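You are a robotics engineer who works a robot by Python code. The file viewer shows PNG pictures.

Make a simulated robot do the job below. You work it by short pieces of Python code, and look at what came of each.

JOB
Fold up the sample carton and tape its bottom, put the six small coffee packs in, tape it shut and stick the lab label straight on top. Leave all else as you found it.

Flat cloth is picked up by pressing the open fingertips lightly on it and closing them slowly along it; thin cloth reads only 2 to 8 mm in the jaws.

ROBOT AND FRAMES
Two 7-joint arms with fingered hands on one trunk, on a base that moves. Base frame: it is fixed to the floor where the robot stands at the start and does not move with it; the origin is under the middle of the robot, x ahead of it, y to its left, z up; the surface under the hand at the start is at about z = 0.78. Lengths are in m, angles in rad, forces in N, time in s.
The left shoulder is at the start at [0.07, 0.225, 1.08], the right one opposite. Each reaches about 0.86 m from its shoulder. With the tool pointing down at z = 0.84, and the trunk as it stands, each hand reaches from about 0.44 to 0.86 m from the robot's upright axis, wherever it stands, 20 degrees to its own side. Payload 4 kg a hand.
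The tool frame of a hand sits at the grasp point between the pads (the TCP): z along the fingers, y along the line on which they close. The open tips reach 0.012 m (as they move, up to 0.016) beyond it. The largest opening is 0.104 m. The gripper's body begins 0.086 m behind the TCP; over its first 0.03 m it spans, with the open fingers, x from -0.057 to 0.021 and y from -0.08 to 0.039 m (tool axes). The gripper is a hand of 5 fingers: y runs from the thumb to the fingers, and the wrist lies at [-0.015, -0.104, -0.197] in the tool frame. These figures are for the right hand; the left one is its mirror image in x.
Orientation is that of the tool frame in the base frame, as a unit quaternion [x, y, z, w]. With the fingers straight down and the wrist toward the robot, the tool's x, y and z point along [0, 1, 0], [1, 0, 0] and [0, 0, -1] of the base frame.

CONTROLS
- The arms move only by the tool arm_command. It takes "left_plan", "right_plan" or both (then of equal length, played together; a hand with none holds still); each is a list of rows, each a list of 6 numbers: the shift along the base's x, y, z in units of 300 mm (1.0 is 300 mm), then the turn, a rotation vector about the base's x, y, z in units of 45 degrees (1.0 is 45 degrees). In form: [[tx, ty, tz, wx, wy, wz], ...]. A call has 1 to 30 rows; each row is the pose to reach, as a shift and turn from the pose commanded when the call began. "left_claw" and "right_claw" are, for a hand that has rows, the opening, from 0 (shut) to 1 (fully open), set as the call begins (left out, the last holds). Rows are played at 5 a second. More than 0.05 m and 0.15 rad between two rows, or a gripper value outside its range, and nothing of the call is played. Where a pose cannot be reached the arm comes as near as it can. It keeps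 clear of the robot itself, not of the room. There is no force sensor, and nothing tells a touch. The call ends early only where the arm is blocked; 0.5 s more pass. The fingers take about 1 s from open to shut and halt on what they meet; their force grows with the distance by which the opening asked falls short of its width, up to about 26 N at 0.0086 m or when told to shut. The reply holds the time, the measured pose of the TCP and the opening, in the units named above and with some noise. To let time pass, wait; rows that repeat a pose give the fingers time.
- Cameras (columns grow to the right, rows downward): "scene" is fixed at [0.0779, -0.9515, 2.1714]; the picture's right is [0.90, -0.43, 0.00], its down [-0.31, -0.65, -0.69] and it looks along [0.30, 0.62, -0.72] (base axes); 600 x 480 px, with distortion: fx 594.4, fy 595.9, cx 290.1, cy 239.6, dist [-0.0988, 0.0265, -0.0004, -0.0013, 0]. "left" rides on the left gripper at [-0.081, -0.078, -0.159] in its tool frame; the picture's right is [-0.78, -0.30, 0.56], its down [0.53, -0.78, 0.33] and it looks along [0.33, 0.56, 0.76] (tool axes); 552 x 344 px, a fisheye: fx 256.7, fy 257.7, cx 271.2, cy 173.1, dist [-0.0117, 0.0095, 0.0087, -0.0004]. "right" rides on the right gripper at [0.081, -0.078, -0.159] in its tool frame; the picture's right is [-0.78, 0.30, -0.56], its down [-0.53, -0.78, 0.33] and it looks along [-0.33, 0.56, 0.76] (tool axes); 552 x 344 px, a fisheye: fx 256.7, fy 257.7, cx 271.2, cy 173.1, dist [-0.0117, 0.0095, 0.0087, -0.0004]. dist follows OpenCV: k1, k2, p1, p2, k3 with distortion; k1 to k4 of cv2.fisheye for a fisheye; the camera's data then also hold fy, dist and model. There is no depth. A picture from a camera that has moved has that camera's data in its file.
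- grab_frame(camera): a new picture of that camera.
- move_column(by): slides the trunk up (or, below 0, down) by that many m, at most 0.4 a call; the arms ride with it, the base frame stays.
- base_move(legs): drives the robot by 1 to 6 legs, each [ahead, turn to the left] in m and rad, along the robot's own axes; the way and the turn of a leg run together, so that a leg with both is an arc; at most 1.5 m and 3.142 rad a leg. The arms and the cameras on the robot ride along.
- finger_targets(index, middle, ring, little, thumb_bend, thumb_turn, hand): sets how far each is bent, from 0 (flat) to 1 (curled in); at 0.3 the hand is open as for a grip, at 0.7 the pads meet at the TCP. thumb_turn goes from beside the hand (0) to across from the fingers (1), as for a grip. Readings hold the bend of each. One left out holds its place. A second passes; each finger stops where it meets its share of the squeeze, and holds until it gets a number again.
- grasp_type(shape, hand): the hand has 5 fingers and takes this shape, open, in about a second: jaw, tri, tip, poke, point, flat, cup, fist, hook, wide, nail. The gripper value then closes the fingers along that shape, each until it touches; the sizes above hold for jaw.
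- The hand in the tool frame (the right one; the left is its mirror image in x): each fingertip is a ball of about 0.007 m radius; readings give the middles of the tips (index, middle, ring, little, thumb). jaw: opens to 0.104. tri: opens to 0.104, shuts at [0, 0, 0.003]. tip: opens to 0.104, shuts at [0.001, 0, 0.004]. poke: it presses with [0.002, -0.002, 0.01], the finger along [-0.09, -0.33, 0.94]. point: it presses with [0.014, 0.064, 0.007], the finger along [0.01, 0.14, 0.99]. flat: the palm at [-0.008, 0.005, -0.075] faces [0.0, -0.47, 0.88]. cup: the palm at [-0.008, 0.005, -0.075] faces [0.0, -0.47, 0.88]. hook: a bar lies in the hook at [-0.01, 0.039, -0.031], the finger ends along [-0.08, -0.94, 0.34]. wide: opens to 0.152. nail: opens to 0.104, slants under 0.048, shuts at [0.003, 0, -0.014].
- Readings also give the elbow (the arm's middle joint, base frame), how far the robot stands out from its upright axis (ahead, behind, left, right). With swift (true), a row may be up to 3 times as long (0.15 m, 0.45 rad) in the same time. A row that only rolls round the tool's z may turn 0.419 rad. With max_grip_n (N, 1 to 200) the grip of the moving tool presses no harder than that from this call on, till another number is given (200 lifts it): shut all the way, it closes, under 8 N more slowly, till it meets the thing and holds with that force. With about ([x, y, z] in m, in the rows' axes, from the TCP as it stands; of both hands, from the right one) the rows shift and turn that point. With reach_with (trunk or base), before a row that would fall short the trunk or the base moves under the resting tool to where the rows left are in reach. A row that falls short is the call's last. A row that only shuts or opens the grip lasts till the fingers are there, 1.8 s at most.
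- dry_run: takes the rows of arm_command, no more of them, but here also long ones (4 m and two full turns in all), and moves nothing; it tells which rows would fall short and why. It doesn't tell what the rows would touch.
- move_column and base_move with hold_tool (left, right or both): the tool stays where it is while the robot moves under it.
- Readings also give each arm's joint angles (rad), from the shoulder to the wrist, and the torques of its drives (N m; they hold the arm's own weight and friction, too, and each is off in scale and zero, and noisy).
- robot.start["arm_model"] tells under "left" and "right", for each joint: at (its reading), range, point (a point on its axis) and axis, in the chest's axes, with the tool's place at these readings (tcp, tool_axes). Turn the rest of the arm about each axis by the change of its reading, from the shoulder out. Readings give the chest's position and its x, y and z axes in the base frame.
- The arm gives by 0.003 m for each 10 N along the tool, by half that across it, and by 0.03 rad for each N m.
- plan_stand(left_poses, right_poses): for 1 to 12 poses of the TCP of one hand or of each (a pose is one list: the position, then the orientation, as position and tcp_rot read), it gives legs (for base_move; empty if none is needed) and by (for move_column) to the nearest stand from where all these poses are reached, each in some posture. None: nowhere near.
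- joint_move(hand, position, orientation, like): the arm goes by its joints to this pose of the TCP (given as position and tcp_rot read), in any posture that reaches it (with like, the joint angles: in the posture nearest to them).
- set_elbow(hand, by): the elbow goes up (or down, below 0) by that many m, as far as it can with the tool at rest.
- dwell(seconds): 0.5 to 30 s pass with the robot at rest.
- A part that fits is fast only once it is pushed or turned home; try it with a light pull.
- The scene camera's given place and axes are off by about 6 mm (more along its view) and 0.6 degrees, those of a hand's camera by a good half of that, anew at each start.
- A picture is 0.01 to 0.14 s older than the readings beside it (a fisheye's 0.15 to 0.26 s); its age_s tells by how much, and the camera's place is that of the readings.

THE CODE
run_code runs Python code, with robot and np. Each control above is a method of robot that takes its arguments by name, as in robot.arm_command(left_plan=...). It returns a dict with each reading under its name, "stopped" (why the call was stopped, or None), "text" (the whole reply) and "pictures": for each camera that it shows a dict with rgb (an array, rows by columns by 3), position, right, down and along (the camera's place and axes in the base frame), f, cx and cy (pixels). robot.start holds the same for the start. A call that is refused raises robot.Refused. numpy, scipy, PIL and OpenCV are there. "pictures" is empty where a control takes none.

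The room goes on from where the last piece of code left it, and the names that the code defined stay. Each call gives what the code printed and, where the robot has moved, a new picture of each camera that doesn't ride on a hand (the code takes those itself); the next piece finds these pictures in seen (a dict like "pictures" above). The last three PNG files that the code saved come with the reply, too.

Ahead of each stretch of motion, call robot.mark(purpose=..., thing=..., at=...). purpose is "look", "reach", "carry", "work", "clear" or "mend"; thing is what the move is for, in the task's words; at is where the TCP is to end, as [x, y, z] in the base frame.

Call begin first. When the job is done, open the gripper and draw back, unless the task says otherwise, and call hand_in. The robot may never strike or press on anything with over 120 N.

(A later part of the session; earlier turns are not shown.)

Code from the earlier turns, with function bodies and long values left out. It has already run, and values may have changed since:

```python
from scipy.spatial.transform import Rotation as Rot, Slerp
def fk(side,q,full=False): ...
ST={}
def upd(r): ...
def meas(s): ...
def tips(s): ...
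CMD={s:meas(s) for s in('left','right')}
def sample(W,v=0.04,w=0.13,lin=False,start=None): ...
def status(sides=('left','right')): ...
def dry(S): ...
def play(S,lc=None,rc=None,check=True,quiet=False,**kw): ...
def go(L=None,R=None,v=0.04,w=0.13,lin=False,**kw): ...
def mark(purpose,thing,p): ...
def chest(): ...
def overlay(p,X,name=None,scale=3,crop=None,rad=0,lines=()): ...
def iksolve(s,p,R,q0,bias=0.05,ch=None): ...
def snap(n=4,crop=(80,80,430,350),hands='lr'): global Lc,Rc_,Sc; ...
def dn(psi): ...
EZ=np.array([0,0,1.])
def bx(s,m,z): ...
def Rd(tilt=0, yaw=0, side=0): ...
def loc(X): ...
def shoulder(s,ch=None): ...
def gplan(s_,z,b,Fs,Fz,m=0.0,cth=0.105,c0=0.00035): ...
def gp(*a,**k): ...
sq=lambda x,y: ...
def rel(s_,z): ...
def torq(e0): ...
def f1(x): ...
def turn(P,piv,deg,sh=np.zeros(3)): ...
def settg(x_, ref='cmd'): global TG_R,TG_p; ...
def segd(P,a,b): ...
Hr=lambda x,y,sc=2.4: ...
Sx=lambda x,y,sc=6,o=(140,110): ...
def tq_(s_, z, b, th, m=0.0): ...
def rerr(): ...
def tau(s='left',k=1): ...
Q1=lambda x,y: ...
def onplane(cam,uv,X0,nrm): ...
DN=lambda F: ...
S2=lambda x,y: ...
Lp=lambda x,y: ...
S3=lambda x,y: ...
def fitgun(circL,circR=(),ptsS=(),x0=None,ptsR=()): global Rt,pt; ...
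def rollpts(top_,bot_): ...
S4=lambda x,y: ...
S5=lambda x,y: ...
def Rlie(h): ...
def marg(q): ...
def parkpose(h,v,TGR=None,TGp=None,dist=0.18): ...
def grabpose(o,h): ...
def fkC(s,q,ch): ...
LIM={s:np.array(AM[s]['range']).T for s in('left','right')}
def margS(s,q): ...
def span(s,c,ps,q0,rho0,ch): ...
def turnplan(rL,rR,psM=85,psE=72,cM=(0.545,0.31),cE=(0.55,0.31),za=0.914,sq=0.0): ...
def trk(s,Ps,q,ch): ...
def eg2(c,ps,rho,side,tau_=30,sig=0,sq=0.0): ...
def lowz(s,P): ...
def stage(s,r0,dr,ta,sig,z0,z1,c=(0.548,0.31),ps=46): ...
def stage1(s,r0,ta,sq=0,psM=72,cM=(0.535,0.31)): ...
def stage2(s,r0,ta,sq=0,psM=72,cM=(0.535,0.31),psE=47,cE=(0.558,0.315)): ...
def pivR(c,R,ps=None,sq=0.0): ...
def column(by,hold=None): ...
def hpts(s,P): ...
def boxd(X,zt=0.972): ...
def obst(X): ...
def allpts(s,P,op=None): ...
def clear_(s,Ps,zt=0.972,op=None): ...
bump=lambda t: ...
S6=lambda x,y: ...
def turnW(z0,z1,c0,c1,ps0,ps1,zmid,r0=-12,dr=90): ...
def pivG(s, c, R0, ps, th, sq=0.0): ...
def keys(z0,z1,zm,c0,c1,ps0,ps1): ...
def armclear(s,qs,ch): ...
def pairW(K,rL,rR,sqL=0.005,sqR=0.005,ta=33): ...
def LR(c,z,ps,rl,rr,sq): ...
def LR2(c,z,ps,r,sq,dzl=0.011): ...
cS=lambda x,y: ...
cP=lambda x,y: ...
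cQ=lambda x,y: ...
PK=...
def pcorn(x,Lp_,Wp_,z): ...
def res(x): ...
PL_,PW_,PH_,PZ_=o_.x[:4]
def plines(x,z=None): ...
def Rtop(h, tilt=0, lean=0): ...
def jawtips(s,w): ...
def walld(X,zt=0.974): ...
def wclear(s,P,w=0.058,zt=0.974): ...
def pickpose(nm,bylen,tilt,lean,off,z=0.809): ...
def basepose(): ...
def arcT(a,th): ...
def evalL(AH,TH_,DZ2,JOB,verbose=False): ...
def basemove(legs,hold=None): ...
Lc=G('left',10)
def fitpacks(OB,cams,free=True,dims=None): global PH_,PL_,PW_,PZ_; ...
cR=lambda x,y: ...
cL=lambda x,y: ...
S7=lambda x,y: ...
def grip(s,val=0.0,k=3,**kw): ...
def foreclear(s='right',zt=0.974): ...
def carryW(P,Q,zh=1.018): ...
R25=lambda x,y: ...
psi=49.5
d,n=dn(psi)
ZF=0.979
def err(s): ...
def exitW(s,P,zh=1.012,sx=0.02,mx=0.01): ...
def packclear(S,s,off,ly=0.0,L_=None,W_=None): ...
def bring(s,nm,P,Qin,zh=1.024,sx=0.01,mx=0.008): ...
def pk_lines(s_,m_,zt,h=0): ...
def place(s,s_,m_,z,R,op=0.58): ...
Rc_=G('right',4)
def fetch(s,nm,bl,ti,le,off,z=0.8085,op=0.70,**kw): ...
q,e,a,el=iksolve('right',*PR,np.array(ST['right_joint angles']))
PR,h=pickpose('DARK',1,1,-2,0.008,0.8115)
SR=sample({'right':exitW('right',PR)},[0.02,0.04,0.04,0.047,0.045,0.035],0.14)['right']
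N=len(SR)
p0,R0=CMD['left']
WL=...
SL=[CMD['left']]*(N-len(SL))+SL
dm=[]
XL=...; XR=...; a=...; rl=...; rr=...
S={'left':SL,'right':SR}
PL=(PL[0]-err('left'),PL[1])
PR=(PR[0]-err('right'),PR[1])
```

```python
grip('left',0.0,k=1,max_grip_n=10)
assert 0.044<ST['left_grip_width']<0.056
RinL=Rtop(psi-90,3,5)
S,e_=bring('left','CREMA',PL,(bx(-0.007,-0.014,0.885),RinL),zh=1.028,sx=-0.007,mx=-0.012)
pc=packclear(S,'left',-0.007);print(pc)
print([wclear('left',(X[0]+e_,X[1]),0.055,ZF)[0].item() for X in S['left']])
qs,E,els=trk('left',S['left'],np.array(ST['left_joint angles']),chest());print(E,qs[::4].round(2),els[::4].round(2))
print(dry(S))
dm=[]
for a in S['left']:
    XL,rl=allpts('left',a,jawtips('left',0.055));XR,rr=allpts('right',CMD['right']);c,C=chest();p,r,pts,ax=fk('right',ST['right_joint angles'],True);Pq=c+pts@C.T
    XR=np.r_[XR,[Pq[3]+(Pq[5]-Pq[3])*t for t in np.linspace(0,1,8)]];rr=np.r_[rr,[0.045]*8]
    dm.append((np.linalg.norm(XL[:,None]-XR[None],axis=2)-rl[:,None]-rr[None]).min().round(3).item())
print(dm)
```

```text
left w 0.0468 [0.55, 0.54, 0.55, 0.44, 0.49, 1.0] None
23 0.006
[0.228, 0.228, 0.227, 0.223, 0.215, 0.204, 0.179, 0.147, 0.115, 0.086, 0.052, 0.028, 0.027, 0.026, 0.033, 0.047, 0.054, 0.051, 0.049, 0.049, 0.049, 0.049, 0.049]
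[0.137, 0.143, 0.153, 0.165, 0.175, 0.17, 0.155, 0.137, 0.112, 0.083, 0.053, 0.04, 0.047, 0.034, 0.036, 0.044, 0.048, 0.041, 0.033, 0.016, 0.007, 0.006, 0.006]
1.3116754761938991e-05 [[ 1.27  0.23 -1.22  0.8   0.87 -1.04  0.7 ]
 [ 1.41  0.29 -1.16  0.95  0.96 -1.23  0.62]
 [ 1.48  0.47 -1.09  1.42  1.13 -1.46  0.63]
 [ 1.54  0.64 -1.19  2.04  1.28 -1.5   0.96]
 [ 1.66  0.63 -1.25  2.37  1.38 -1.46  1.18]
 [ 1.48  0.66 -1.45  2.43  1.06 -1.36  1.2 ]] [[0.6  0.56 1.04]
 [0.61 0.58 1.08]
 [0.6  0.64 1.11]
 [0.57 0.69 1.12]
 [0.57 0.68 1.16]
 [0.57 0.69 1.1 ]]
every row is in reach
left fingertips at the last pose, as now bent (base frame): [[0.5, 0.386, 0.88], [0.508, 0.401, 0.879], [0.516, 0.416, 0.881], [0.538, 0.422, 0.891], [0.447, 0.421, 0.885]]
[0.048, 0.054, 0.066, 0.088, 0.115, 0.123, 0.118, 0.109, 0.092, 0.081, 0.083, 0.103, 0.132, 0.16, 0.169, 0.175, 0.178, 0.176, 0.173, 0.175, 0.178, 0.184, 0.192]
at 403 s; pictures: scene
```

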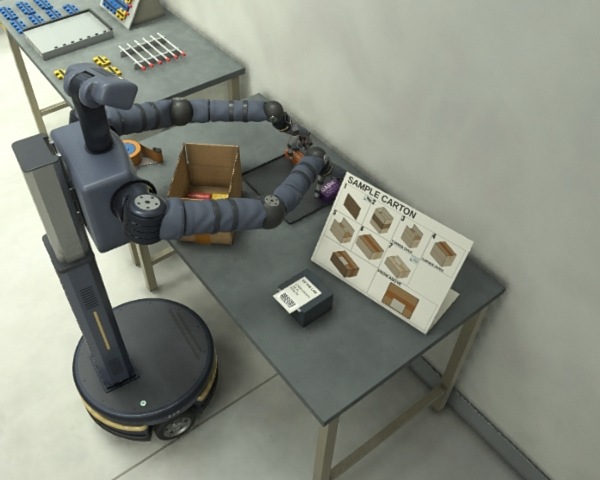

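```python
mark('carry','coffee pack CREMA',bx(-0.007,-0.014,0.849))
play(S)
print(loc(meas('left')[0]),foreclear('left',ZF))
snap(hands='l')
l=loc(meas('left')[0])
L4=pk_lines(0.036,-0.043,0.824)+pk_lines(0.033,0.047,0.824)+pk_lines(-0.038,0.046,0.824)+pk_lines(-0.037,-0.043,0.824)
overlay(Lc,[], 'l.png',2.2,lines=pk_lines(l[0]+0.007,l[1]+0.002,l[2]+0.0065,90)+L4);
```

```text
left p [0.5486 0.3006 0.8839] err mm [-4.9 -3.5 -0.4] rot [-0.2  0.9  1. ] w 0.0443 q [ 1.12  0.62 -1.31  2.42  0.84 -1.48  1.1 ] elb [0.55 0.69 1.01]
[-0.0082 -0.0126  0.8839] 0.053
at 409 s; pictures: scene, s.png, l.png
```

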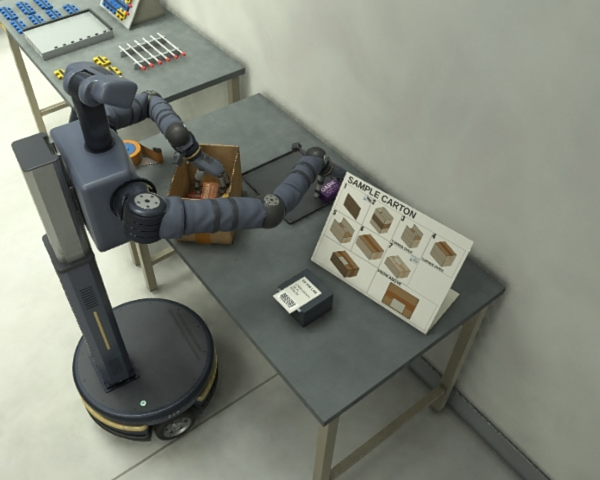

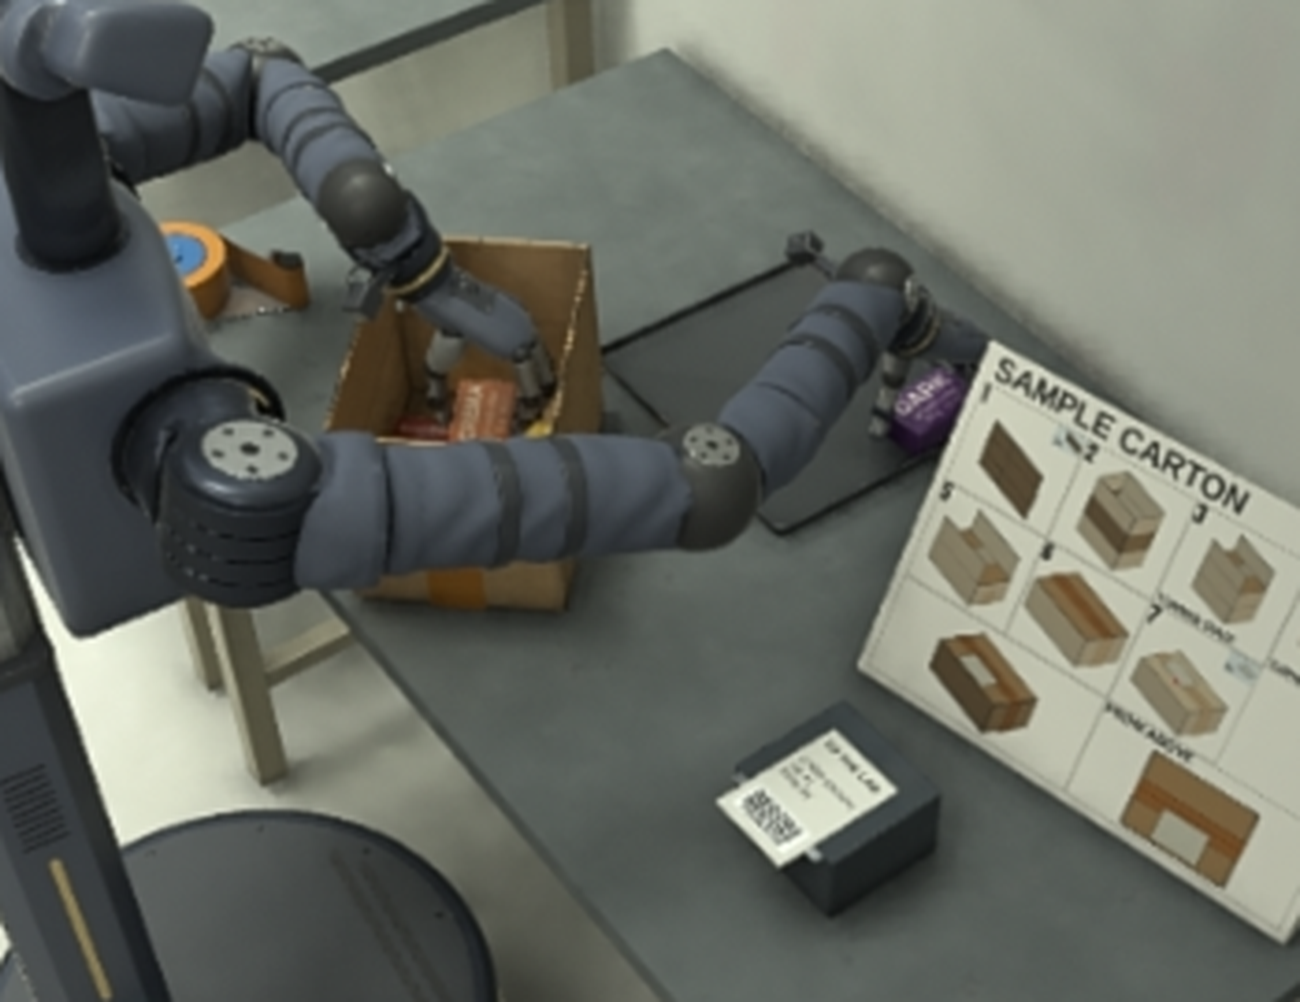

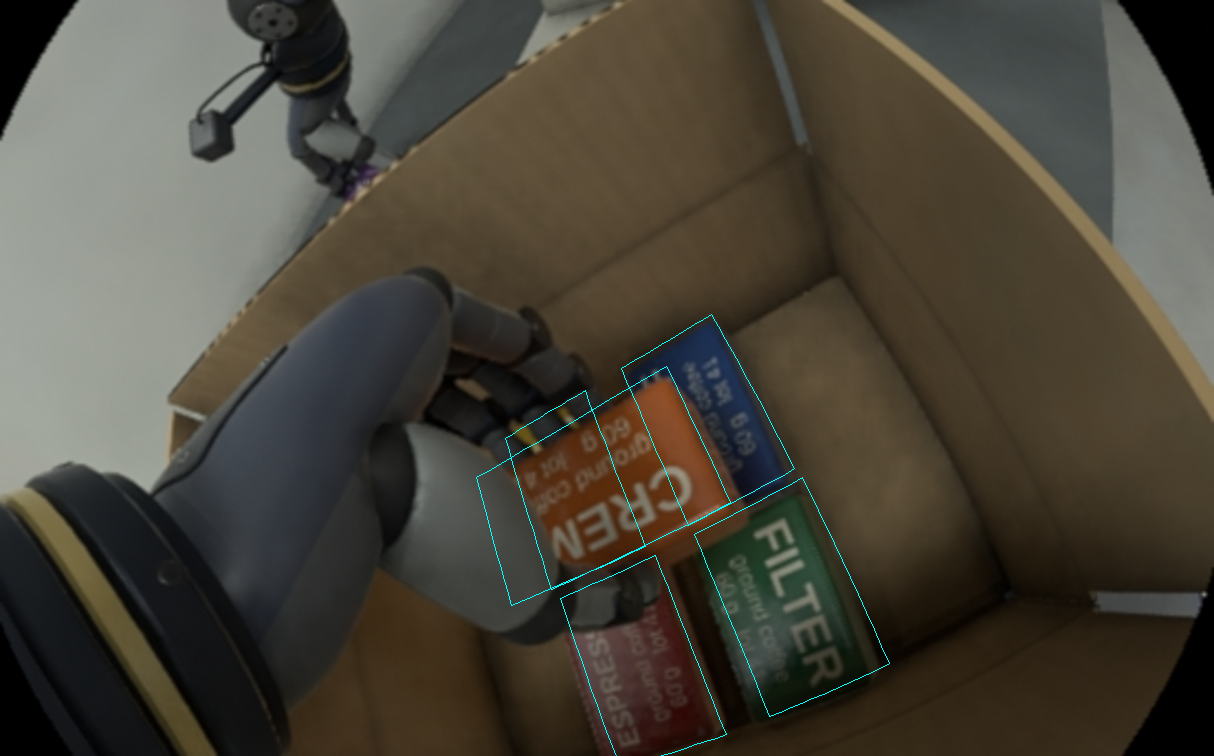

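```python
place('left',-0.007,-0.016,0.849,RinL,op=0.57)
snap(hands='l')
l=loc(meas('left')[0])
overlay(Lc,[], 'l.png',2.2,lines=pk_lines(0,-0.013,0.8545,90)+L4);
```

```text
placed [-0.006  -0.0171  0.8509] fore 0.027 err [-3.5 -3.5  1.5]
left w 0.06 [0.47, 0.47, 0.48, 0.45, 0.47, 1.0] None
at 411 s; pictures: scene, s.png, l.png
```

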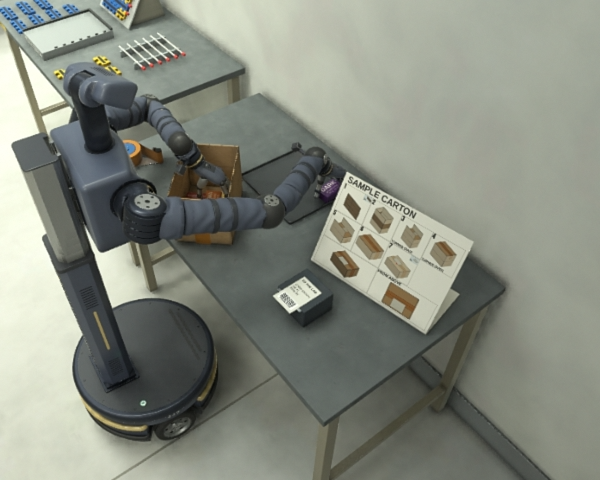

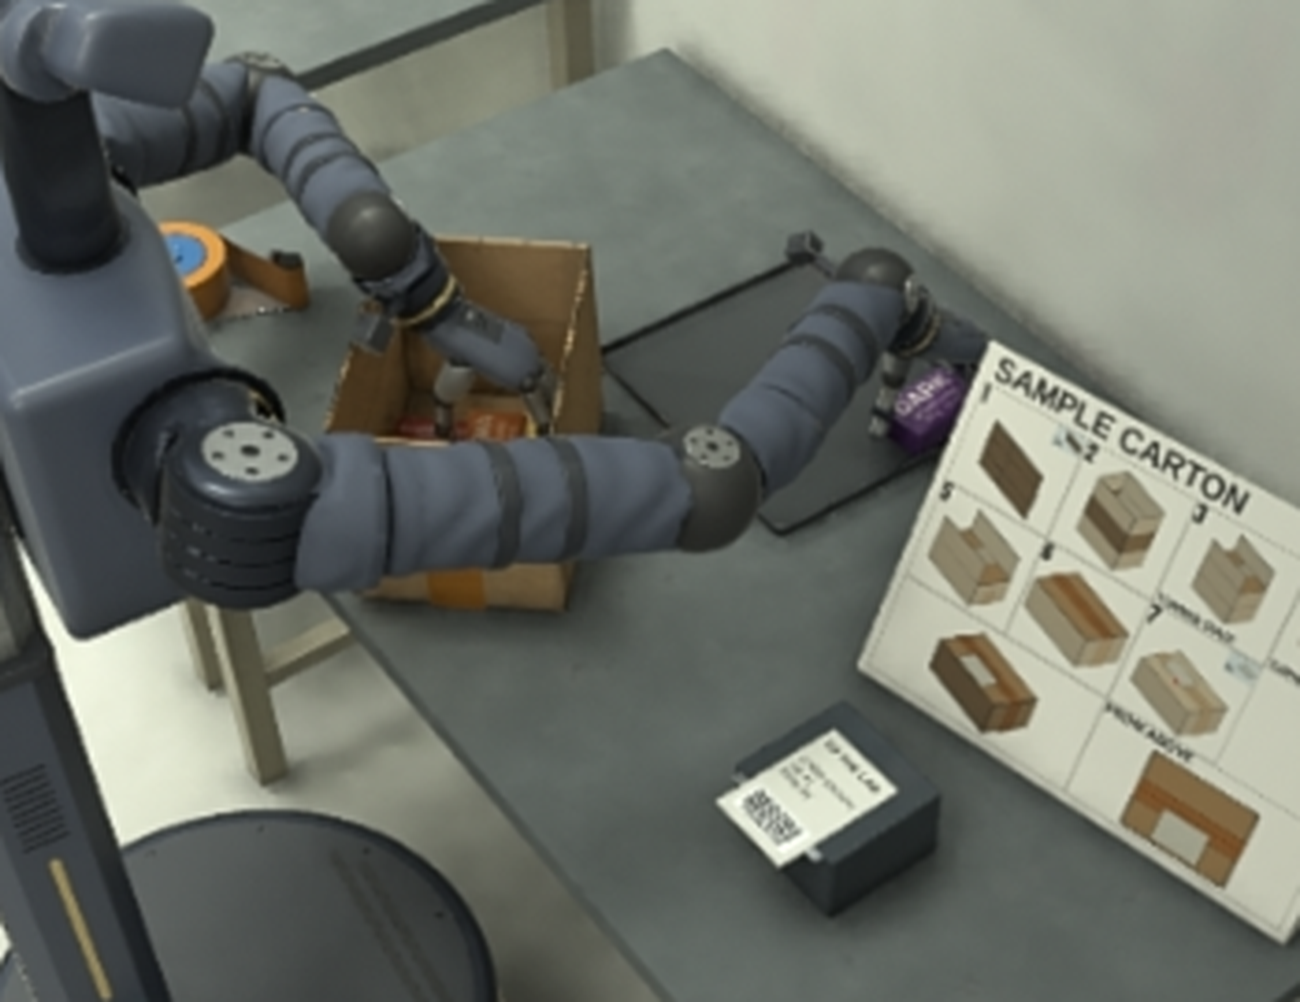

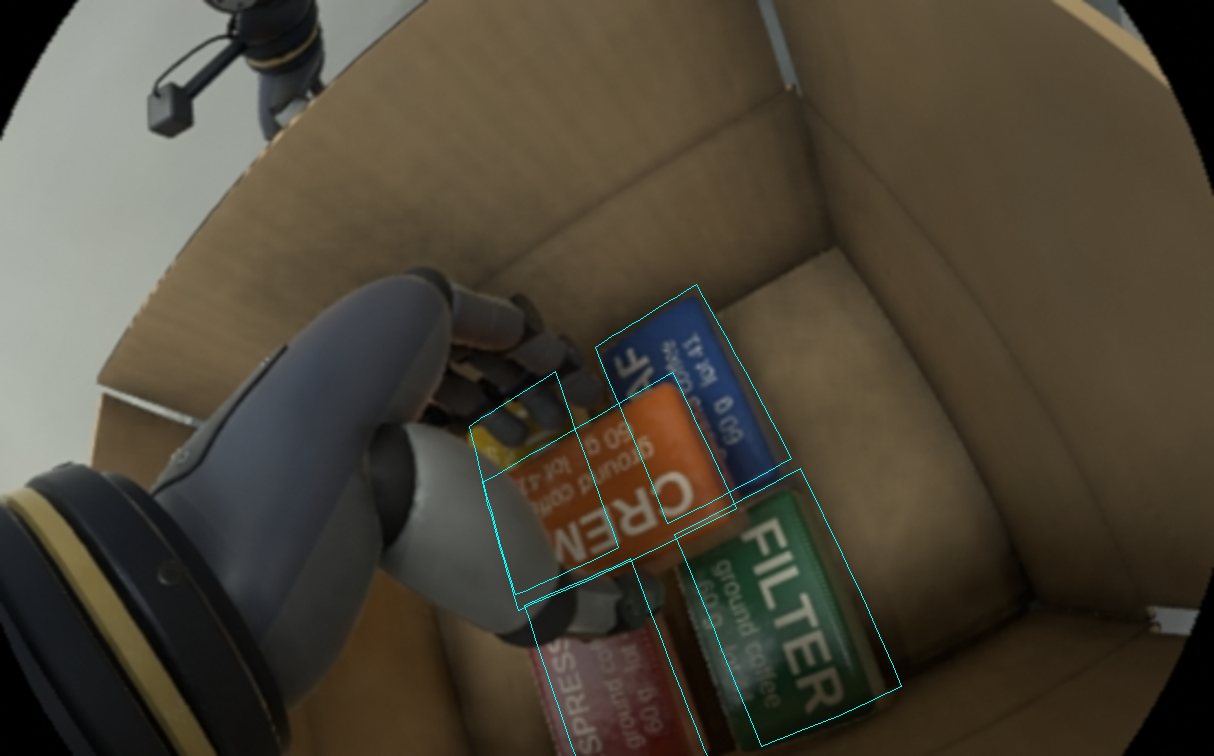

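```python
import linecache
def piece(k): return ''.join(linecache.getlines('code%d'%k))
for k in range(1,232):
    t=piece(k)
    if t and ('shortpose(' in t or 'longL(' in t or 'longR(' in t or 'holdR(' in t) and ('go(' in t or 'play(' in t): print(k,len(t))
```

```text
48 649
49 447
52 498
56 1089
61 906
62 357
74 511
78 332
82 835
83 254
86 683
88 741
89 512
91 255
at 411 s; pictures: none, as the robot has not moved
```

```python
mark('reach','coffee pack DARK',PR[0])
r=upd(robot.finger_targets(index=0.7,middle=0.7,ring=0.7,thumb_bend=0.7,hand='right'));print(r['text'][:300])
print(ST['right_bend'],ST['right_grip_width']);print(tips('right').round(4))
snap(hands='r');overlay(Rc_,[], 'r.png',2.2,lines=plines(PK['DARK']));
```

```text
time: 412.5
left_position: [0.4824, 0.4036, 0.8512]
left_tcp_rot: [0.857, 0.512, -0.058, -0.002]
left_grip_width: 0.0599
left_shape: jaw
left_bend: [0.47, 0.47, 0.48, 0.47, 0.47, 1.0]
left_fingertips: [[-0.0055, 0.0367, 0.0039], [0.0101, 0.037, 0.0045], [0.0274, 0.0374, 0.0004], [0.043, 0.0403, -0.0
[0.35, 0.36, 0.37, 0.32, 0.34, 0.98] 0.0825
[[0.9719 0.1753 0.8053]
 [0.9756 0.1486 0.803 ]
 [0.9773 0.1308 0.8046]
 [0.984  0.1187 0.8263]
 [0.8769 0.1533 0.8061]]
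at 413 s; pictures: scene, s.png, r.png
```

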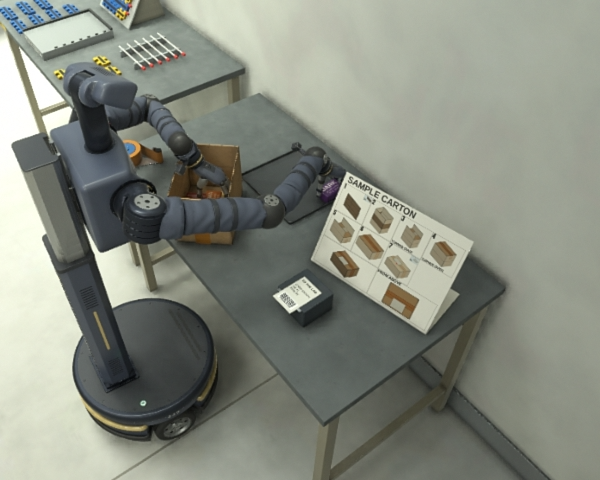

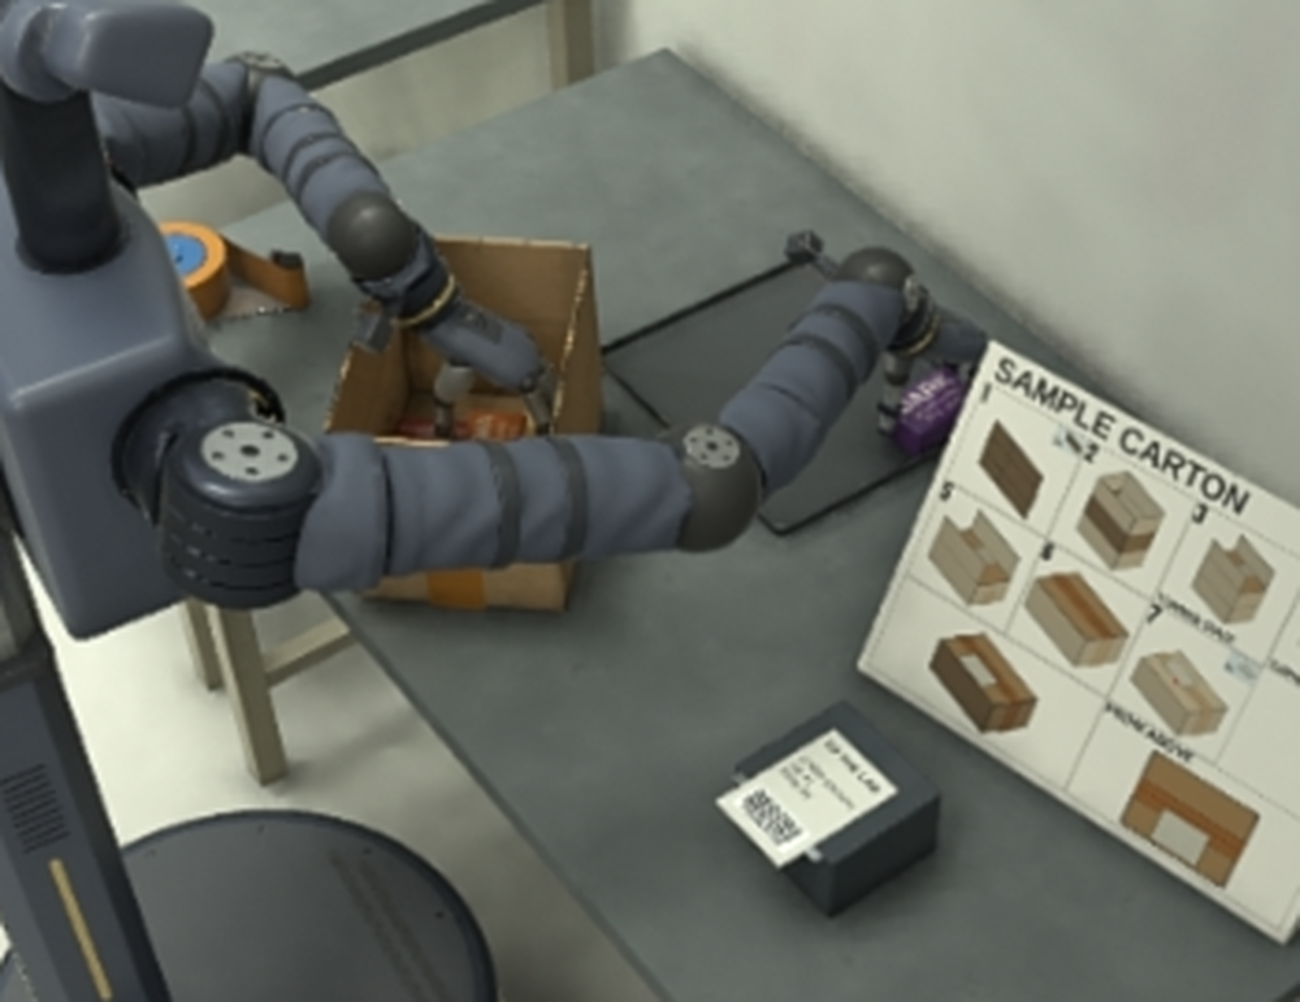

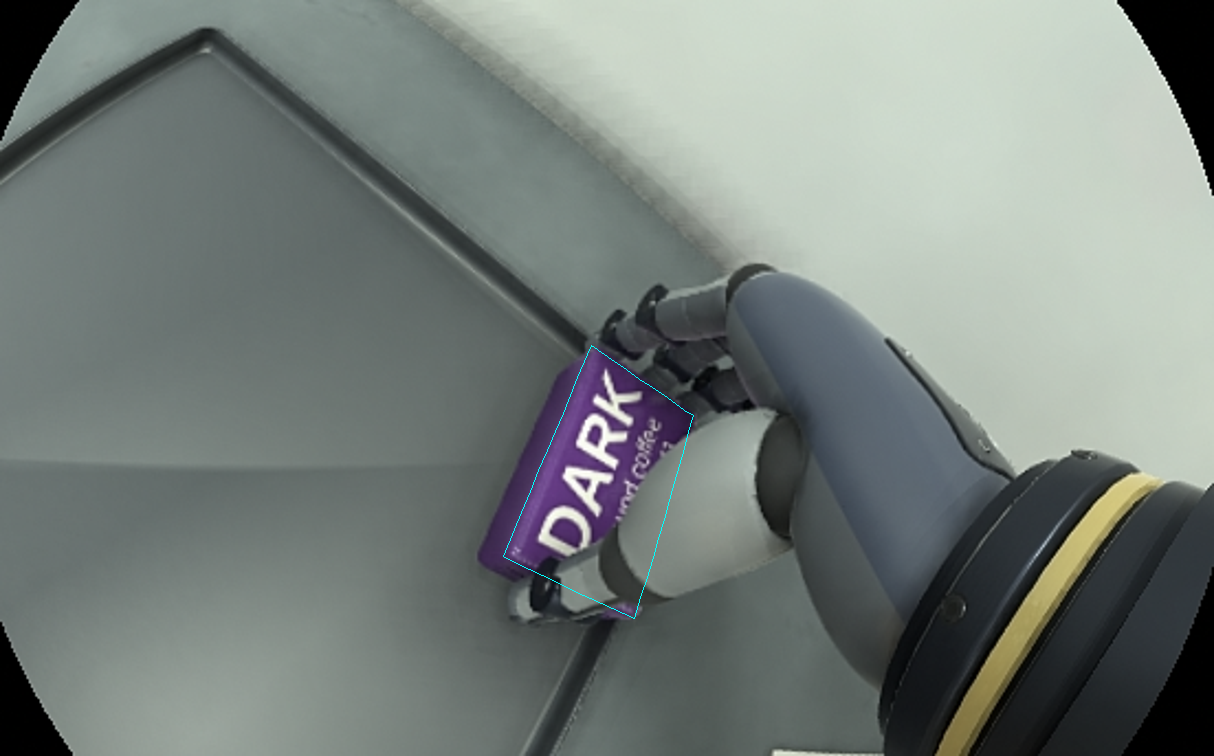

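```python
RinR=Rtop(psi,1,-2)
S,e_=bring('right','DARK',PR,(bx(-0.002,0.052,0.885),RinR),zh=1.026,sx=0.0,mx=0.02)
SR=S['right']
print(packclear(S,'right',0.008,0.002,PW_,PL_))
print([wclear('right',(X[0]+e_,X[1]),0.085,ZF)[0].item() for X in SR])
p0,R0=CMD['left'];hb=np.degrees(basepose()[1]);fw=dn(hb)[0]
RL1=Rd(-35,0,-8)
LW=bx(0.175,0.02,1.02)+0.115*fw;print(hb,LW)
sl=Slerp([0,1],Rot.from_matrix([R0,RL1]))
WL=[(p0+0.05*EZ+0.002*n,R0),(p0+0.13*EZ+0.008*n+0.01*d,sl(0.03).as_matrix()),(bx(0.06,0.03,1.025),sl(0.25).as_matrix()),(bx(0.17,0.06,1.035),sl(0.6).as_matrix()),(LW+[-0.02,0.06,0],RL1)]
SL=sample({'left':WL},[0.025,0.04,0.04,0.04,0.03],0.13)['left'];print(len(SL),len(SR))
N=max(len(SL),len(SR)+2);SL=SL+[SL[-1]]*(N-len(SL));SR=[CMD['right']]*(N-len(SR))+SR
eL=err('left');print([wclear('left',(X[0]+eL,X[1]),0.06,ZF)[0].item() for X in SL])
def armpts(s,P,q,w):
    X,r=allpts(s,P,jawtips(s,w));c,C=chest();p,r_,pts,ax=fk(s,q,True);Pq=c+pts@C.T
    return np.r_[X,[Pq[3]+(Pq[5]-Pq[3])*t for t in np.linspace(0,1,8)]],np.r_[r,[0.045]*8]
def armdist(SL,SR,wl=0.06,wr=0.085,show=True):
    qL,E1,e1=trk('left',SL,np.array(ST['left_joint angles']),chest());qR,E2,e2=trk('right',SR,np.array(ST['right_joint angles']),chest());dm=[]
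    for a,b,qa,qb in zip(SL,SR,qL,qR):
        XL,rl=armpts('left',a,qa,wl);XR,rr=armpts('right',b,qb,wr);dm.append((np.linalg.norm(XL[:,None]-XR[None],axis=2)-rl[:,None]-rr[None]).min().round(3).item())
    if show: print('E',round(E1,4),round(E2,4),'qL',qL[-1].round(2),'qR',qR[-1].round(2));print(dm)
    return dm,qL,qR
dm,qL,qR=armdist(SL,SR)
S={'left':SL,'right':SR};print(dry(S));print(LIM)
```

```text
23 0.016
[0.258, 0.258, 0.257, 0.254, 0.247, 0.237, 0.212, 0.18, 0.147, 0.115, 0.076, 0.038, 0.025, 0.024, 0.041, 0.06, 0.044, 0.036, 0.029, 0.027, 0.024, 0.021, 0.019]
[0.168, 0.17, 0.176, 0.185, 0.198, 0.208, 0.212, 0.186, 0.157, 0.125, 0.089, 0.054, 0.036, 0.036, 0.051, 0.07, 0.057, 0.047, 0.033, 0.03, 0.024, 0.021, 0.016]
-5.369351592100192 [0.7573 0.4502 1.02  ]
16 23
[0.005, 0.005, 0.007, 0.034, 0.047, 0.046, 0.04, 0.029, 0.031, 0.042, 0.058, 0.063, 0.07, 0.082, 0.096, 0.112, 0.112, 0.112, 0.112, 0.112, 0.112, 0.112, 0.112, 0.112, 0.112]
E 0.0 0.0 qL [ 1.64  0.96 -1.33  1.7   1.6  -1.73  1.71] qR [ 1.41  0.36 -1.62  2.36  0.85 -1.28  1.13]
[0.194, 0.183, 0.178, 0.182, 0.202, 0.213, 0.221, 0.232, 0.241, 0.222, 0.19, 0.169, 0.168, 0.189, 0.154, 0.147, 0.152, 0.163, 0.172, 0.171, 0.17, 0.173, 0.18, 0.189, 0.201]
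every row is in reach
left fingertips at the last pose, as now bent (base frame): [[0.639, 0.663, 0.997], [0.625, 0.67, 0.995], [0.611, 0.68, 0.996], [0.601, 0.697, 1.002], [0.6, 0.615, 1.041]]
right fingertips at the last pose, as now bent (base frame): [[0.44, 0.492, 0.879], [0.462, 0.479, 0.877], [0.478, 0.469, 0.88], [0.492, 0.469, 0.9], [0.4, 0.402, 0.881]]
{'left': array([[-1.1519, -0.4014, -2.5656,  0.0349, -2.8623, -2.0071, -3.002 ],
       [ 2.9671,  2.5656,  2.5656,  2.5133,  2.8623,  2.0071,  3.002 ]]), 'right': array([[-1.1519, -0.4014, -2.5656,  0.0349, -2.8623, -2.0071, -3.002 ],
       [ 2.9671,  2.5656,  2.5656,  2.5133,  2.8623,  2.0071,  3.002 ]])}
at 413 s; pictures: scene
```

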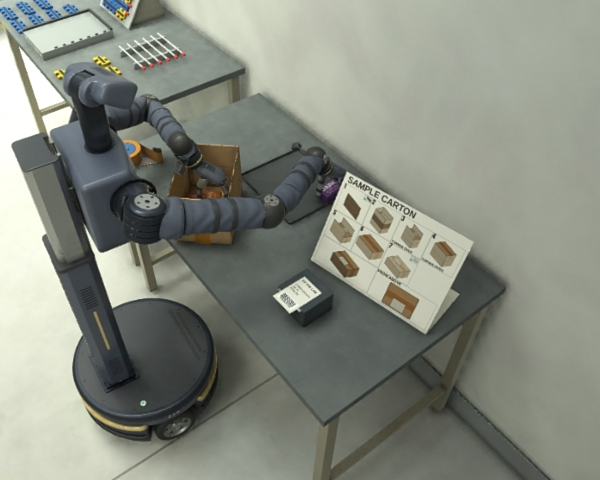

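```python
WL[-1]=(LW,RL1);WL[-2]=(bx(0.16,0.03,1.035),WL[-2][1])
SL=sample({'left':WL},[0.025,0.04,0.04,0.04,0.03],0.13)['left'];SL=SL+[SL[-1]]*(N-len(SL))
dm,qL,qR=armdist(SL,SR);assert min(dm)>0.06
mark('carry','coffee pack DARK',bx(-0.002,0.053,0.845))
play({'left':SL,'right':SR})
print(loc(meas('right')[0]),foreclear('right',ZF),ST['right_bend'])
snap()
l=loc(meas('right')[0])
overlay(Rc_,[], 'r.png',2.2,lines=pk_lines(l[0]+0.002,l[1]-0.008,l[2]+0.0105,90)+pk_lines(0.001,-0.012,0.8545,90));
```

```text
E 0.0 0.0 qL [ 1.67  0.79 -1.36  1.61  1.59 -1.71  1.79] qR [ 1.41  0.36 -1.62  2.36  0.85 -1.28  1.13]
[0.194, 0.183, 0.178, 0.182, 0.203, 0.214, 0.221, 0.227, 0.229, 0.201, 0.159, 0.132, 0.134, 0.14, 0.099, 0.109, 0.129, 0.14, 0.148, 0.15, 0.149, 0.154, 0.162, 0.173, 0.186]
left p [0.7541 0.4475 1.0209] err mm [-3.3 -2.7  0.9] rot [-0.4  0.3  0.8] w 0.0597 q [ 1.52  0.76 -1.15  1.63  1.5  -1.83  1.81] elb [0.55 0.72 1.12]
right p [0.5029 0.3478 0.8842] err mm [-4.9  1.   1.3] rot [-0.1  0.  -0.1] w 0.0822 q [ 1.38  0.35 -1.59  2.38  0.84 -1.32  1.13] elb [ 0.55 -0.04  1.06]
[-0.0019  0.0529  0.8842] 0.064 [0.36, 0.36, 0.37, 0.3, 0.34, 0.98]
at 418 s; pictures: scene, l.png, s.png, r.png
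```

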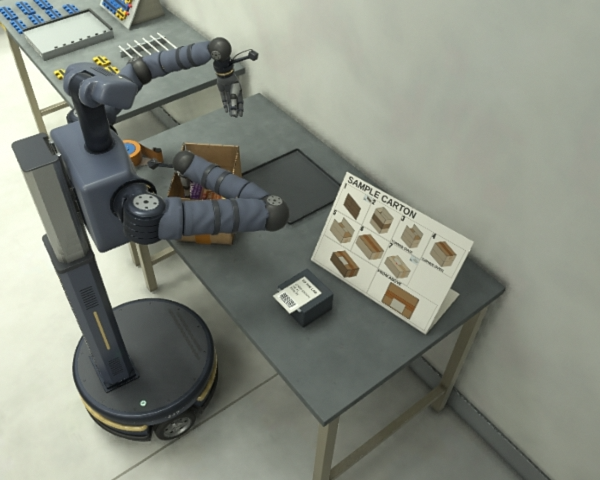

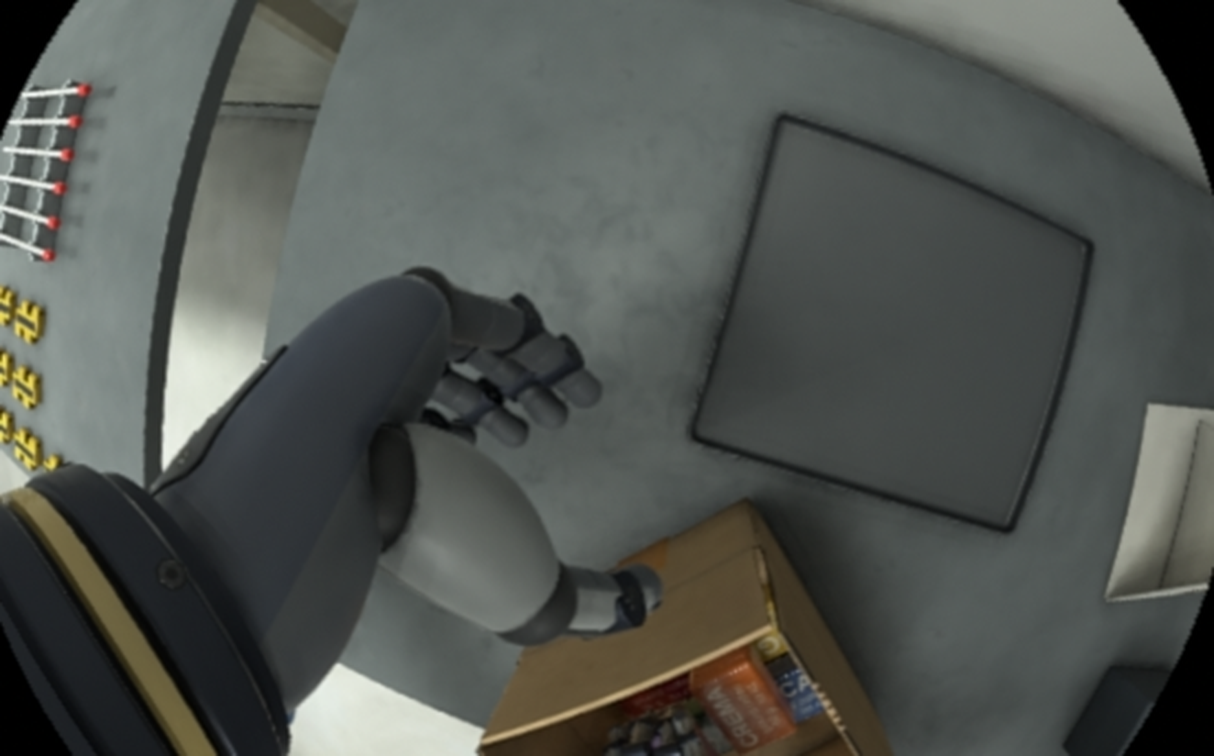

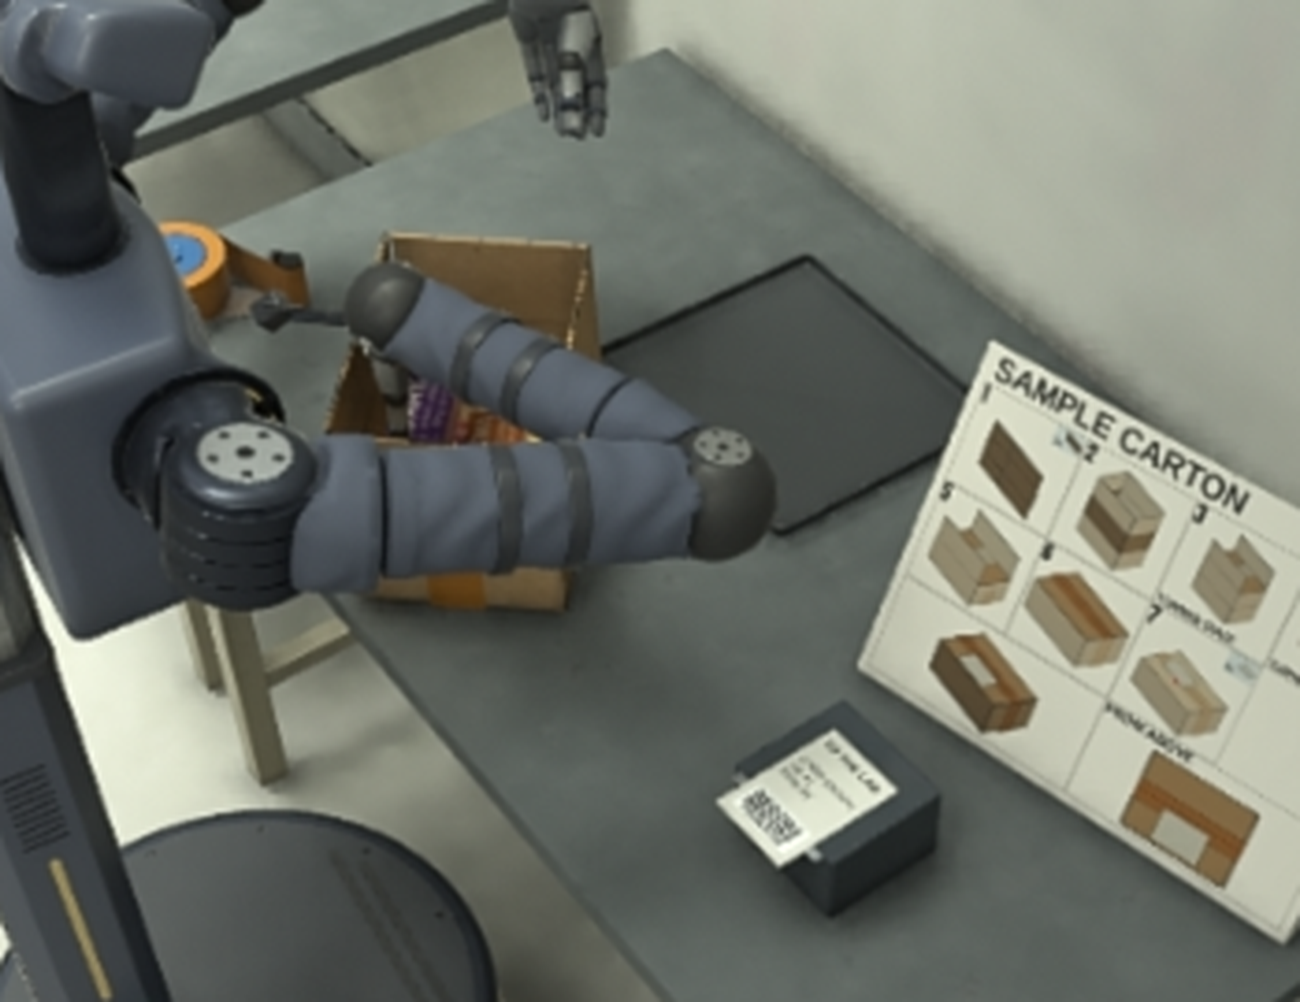

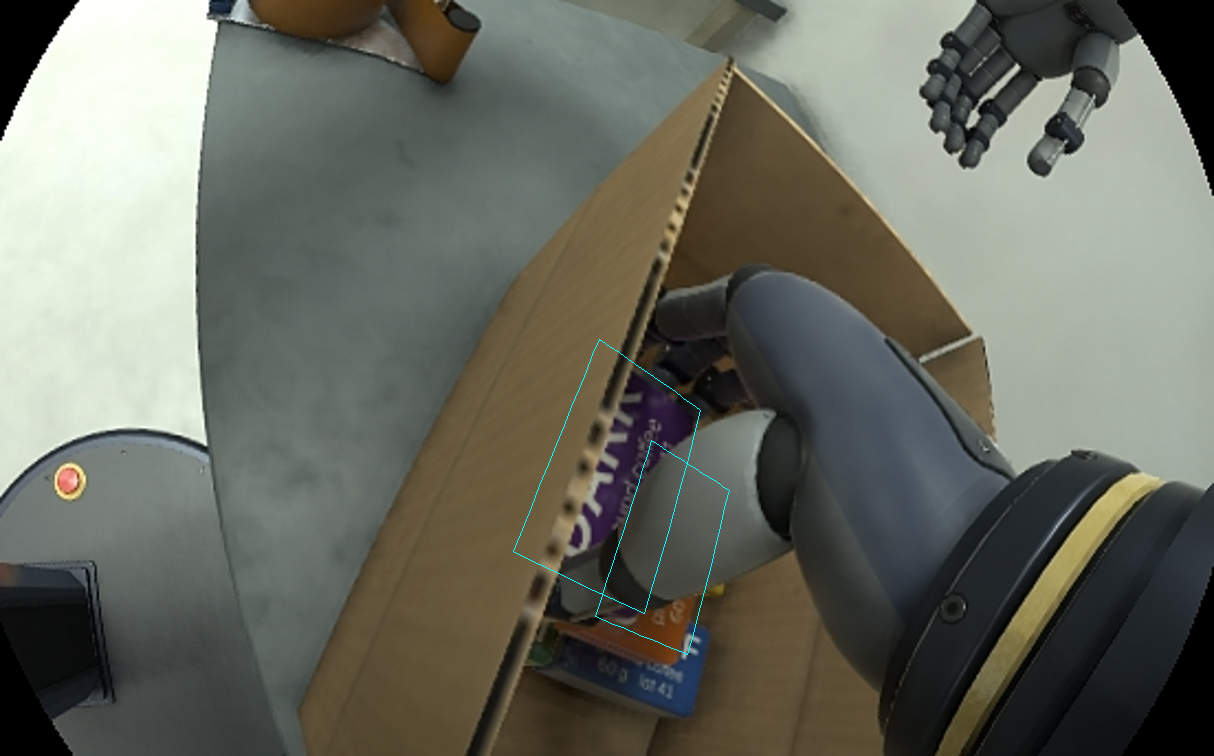

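```python
place('right',-0.002,0.055,0.8455,RinR,op=0.92)
snap(hands='l')
```

```text
placed [-0.0013  0.0547  0.8458] fore 0.028 err [-4.3  1.4  1.6]
right w 0.0957 [0.35, 0.35, 0.36, 0.33, 0.34, 0.97] None
at 420 s; pictures: scene, l.png, s.png
```

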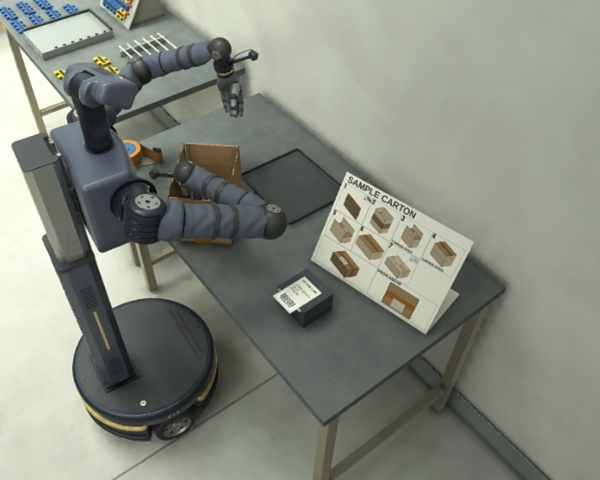

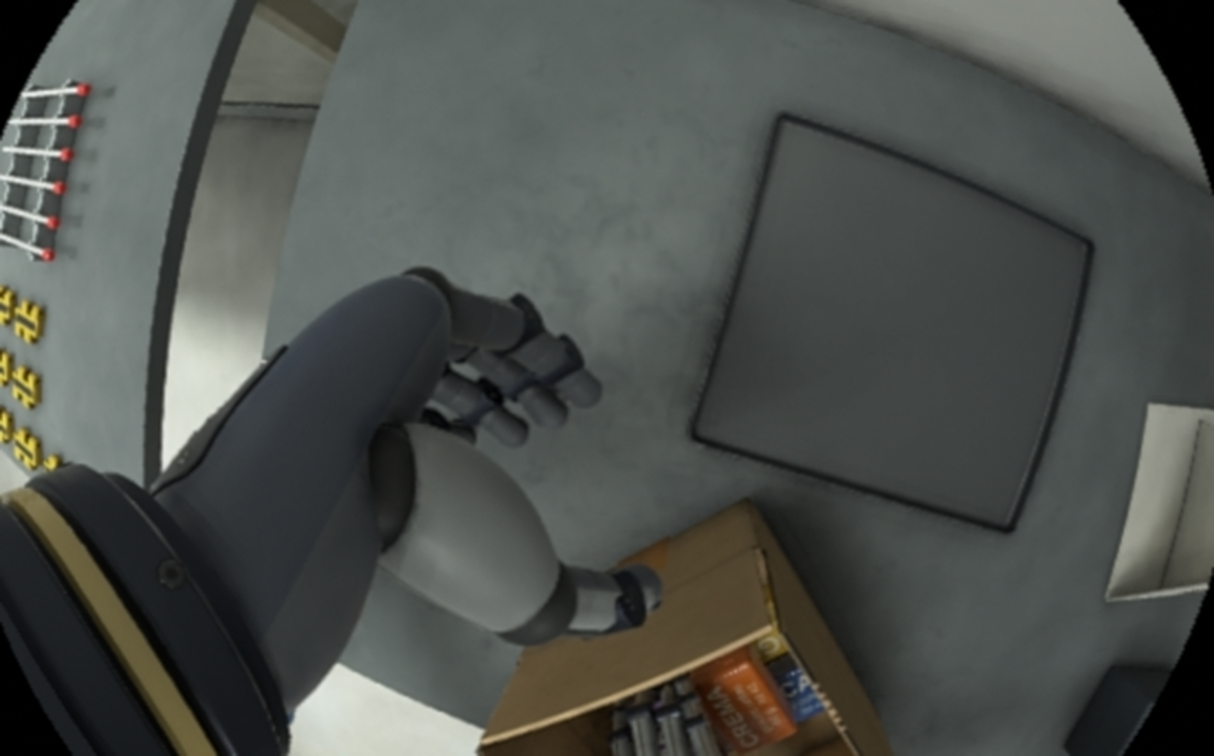

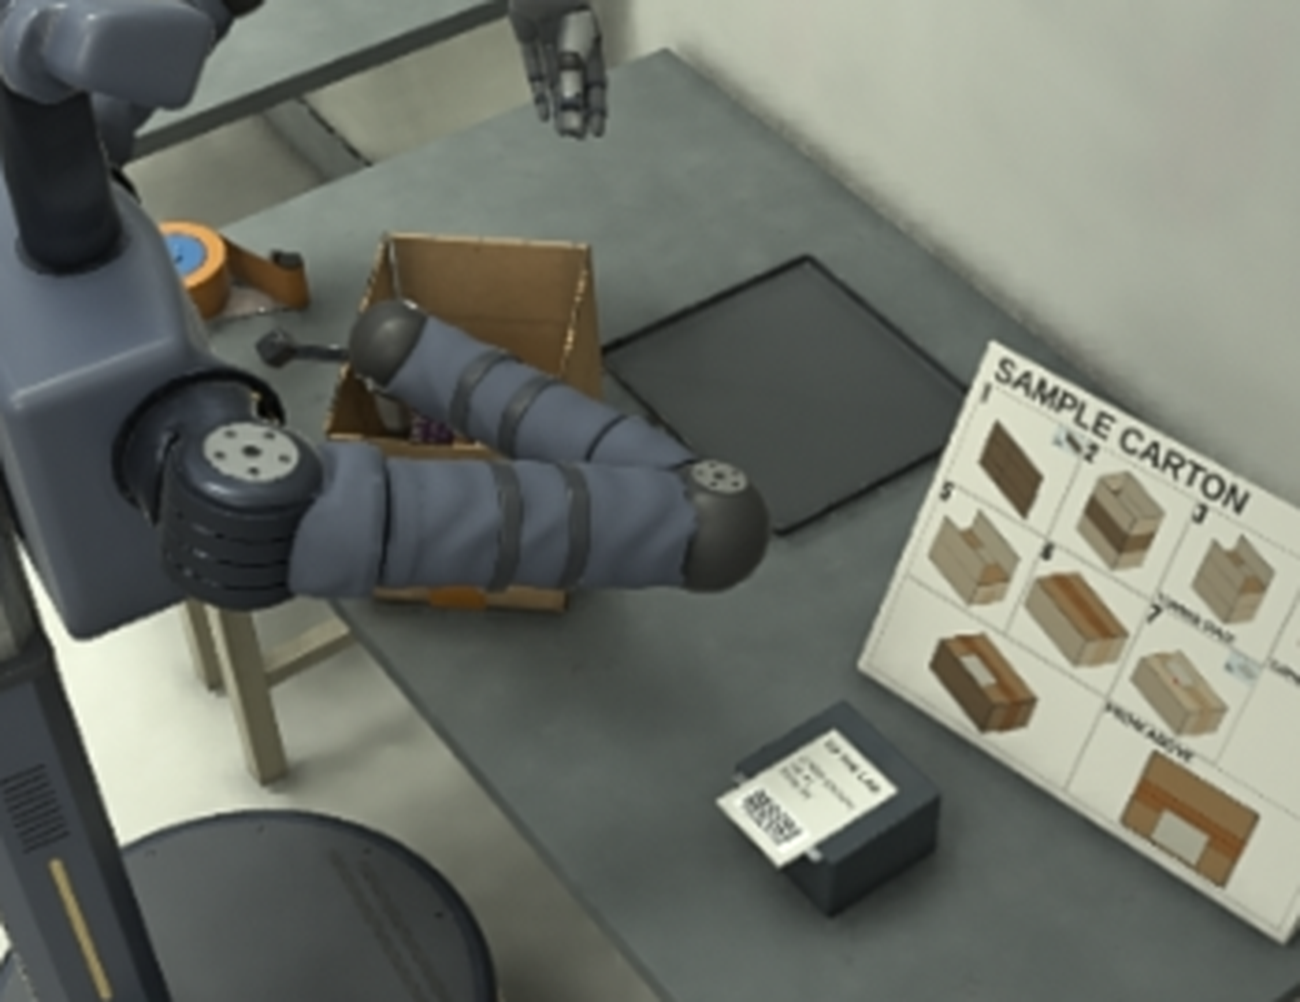

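```python
p0,R0=CMD['right'];RR1=Rd(4,8)
RW=bx(-0.172,0.005,1.02)+0.115*fw;print(RW)
W=[(p0+0.045*EZ,R0),(p0+0.12*EZ-0.012*n,R0),(bx(-0.02,0.0,1.018),Rd(2,3))]
S=sample({'right':W},[0.02,0.04,0.04],0.13);print([wclear('right',(X[0]+err('right'),X[1]),0.096,ZF)[0].item() for X in S['right']])
S2=sample({'right':W+[(RW,RR1)]},[0.02,0.04,0.04,0.035],0.13);print([wclear('right',(X[0]+err('right'),X[1]),0.096,ZF)[0].item() for X in S2['right']]);print(dry(S2))
```

```text
[0.5434 0.1766 1.02  ]
[0.013, 0.013, 0.019, 0.03, 0.044, 0.055]
[0.013, 0.013, 0.018, 0.028, 0.04, 0.057, 0.045, 0.032, 0.026, 0.032]
every row is in reach
right fingertips at the last pose, as now bent (base frame): [[0.502, 0.335, 1.021], [0.526, 0.324, 1.019], [0.541, 0.317, 1.022], [0.555, 0.315, 1.044], [0.474, 0.238, 1.013]]
at 420 s; pictures: scene
```

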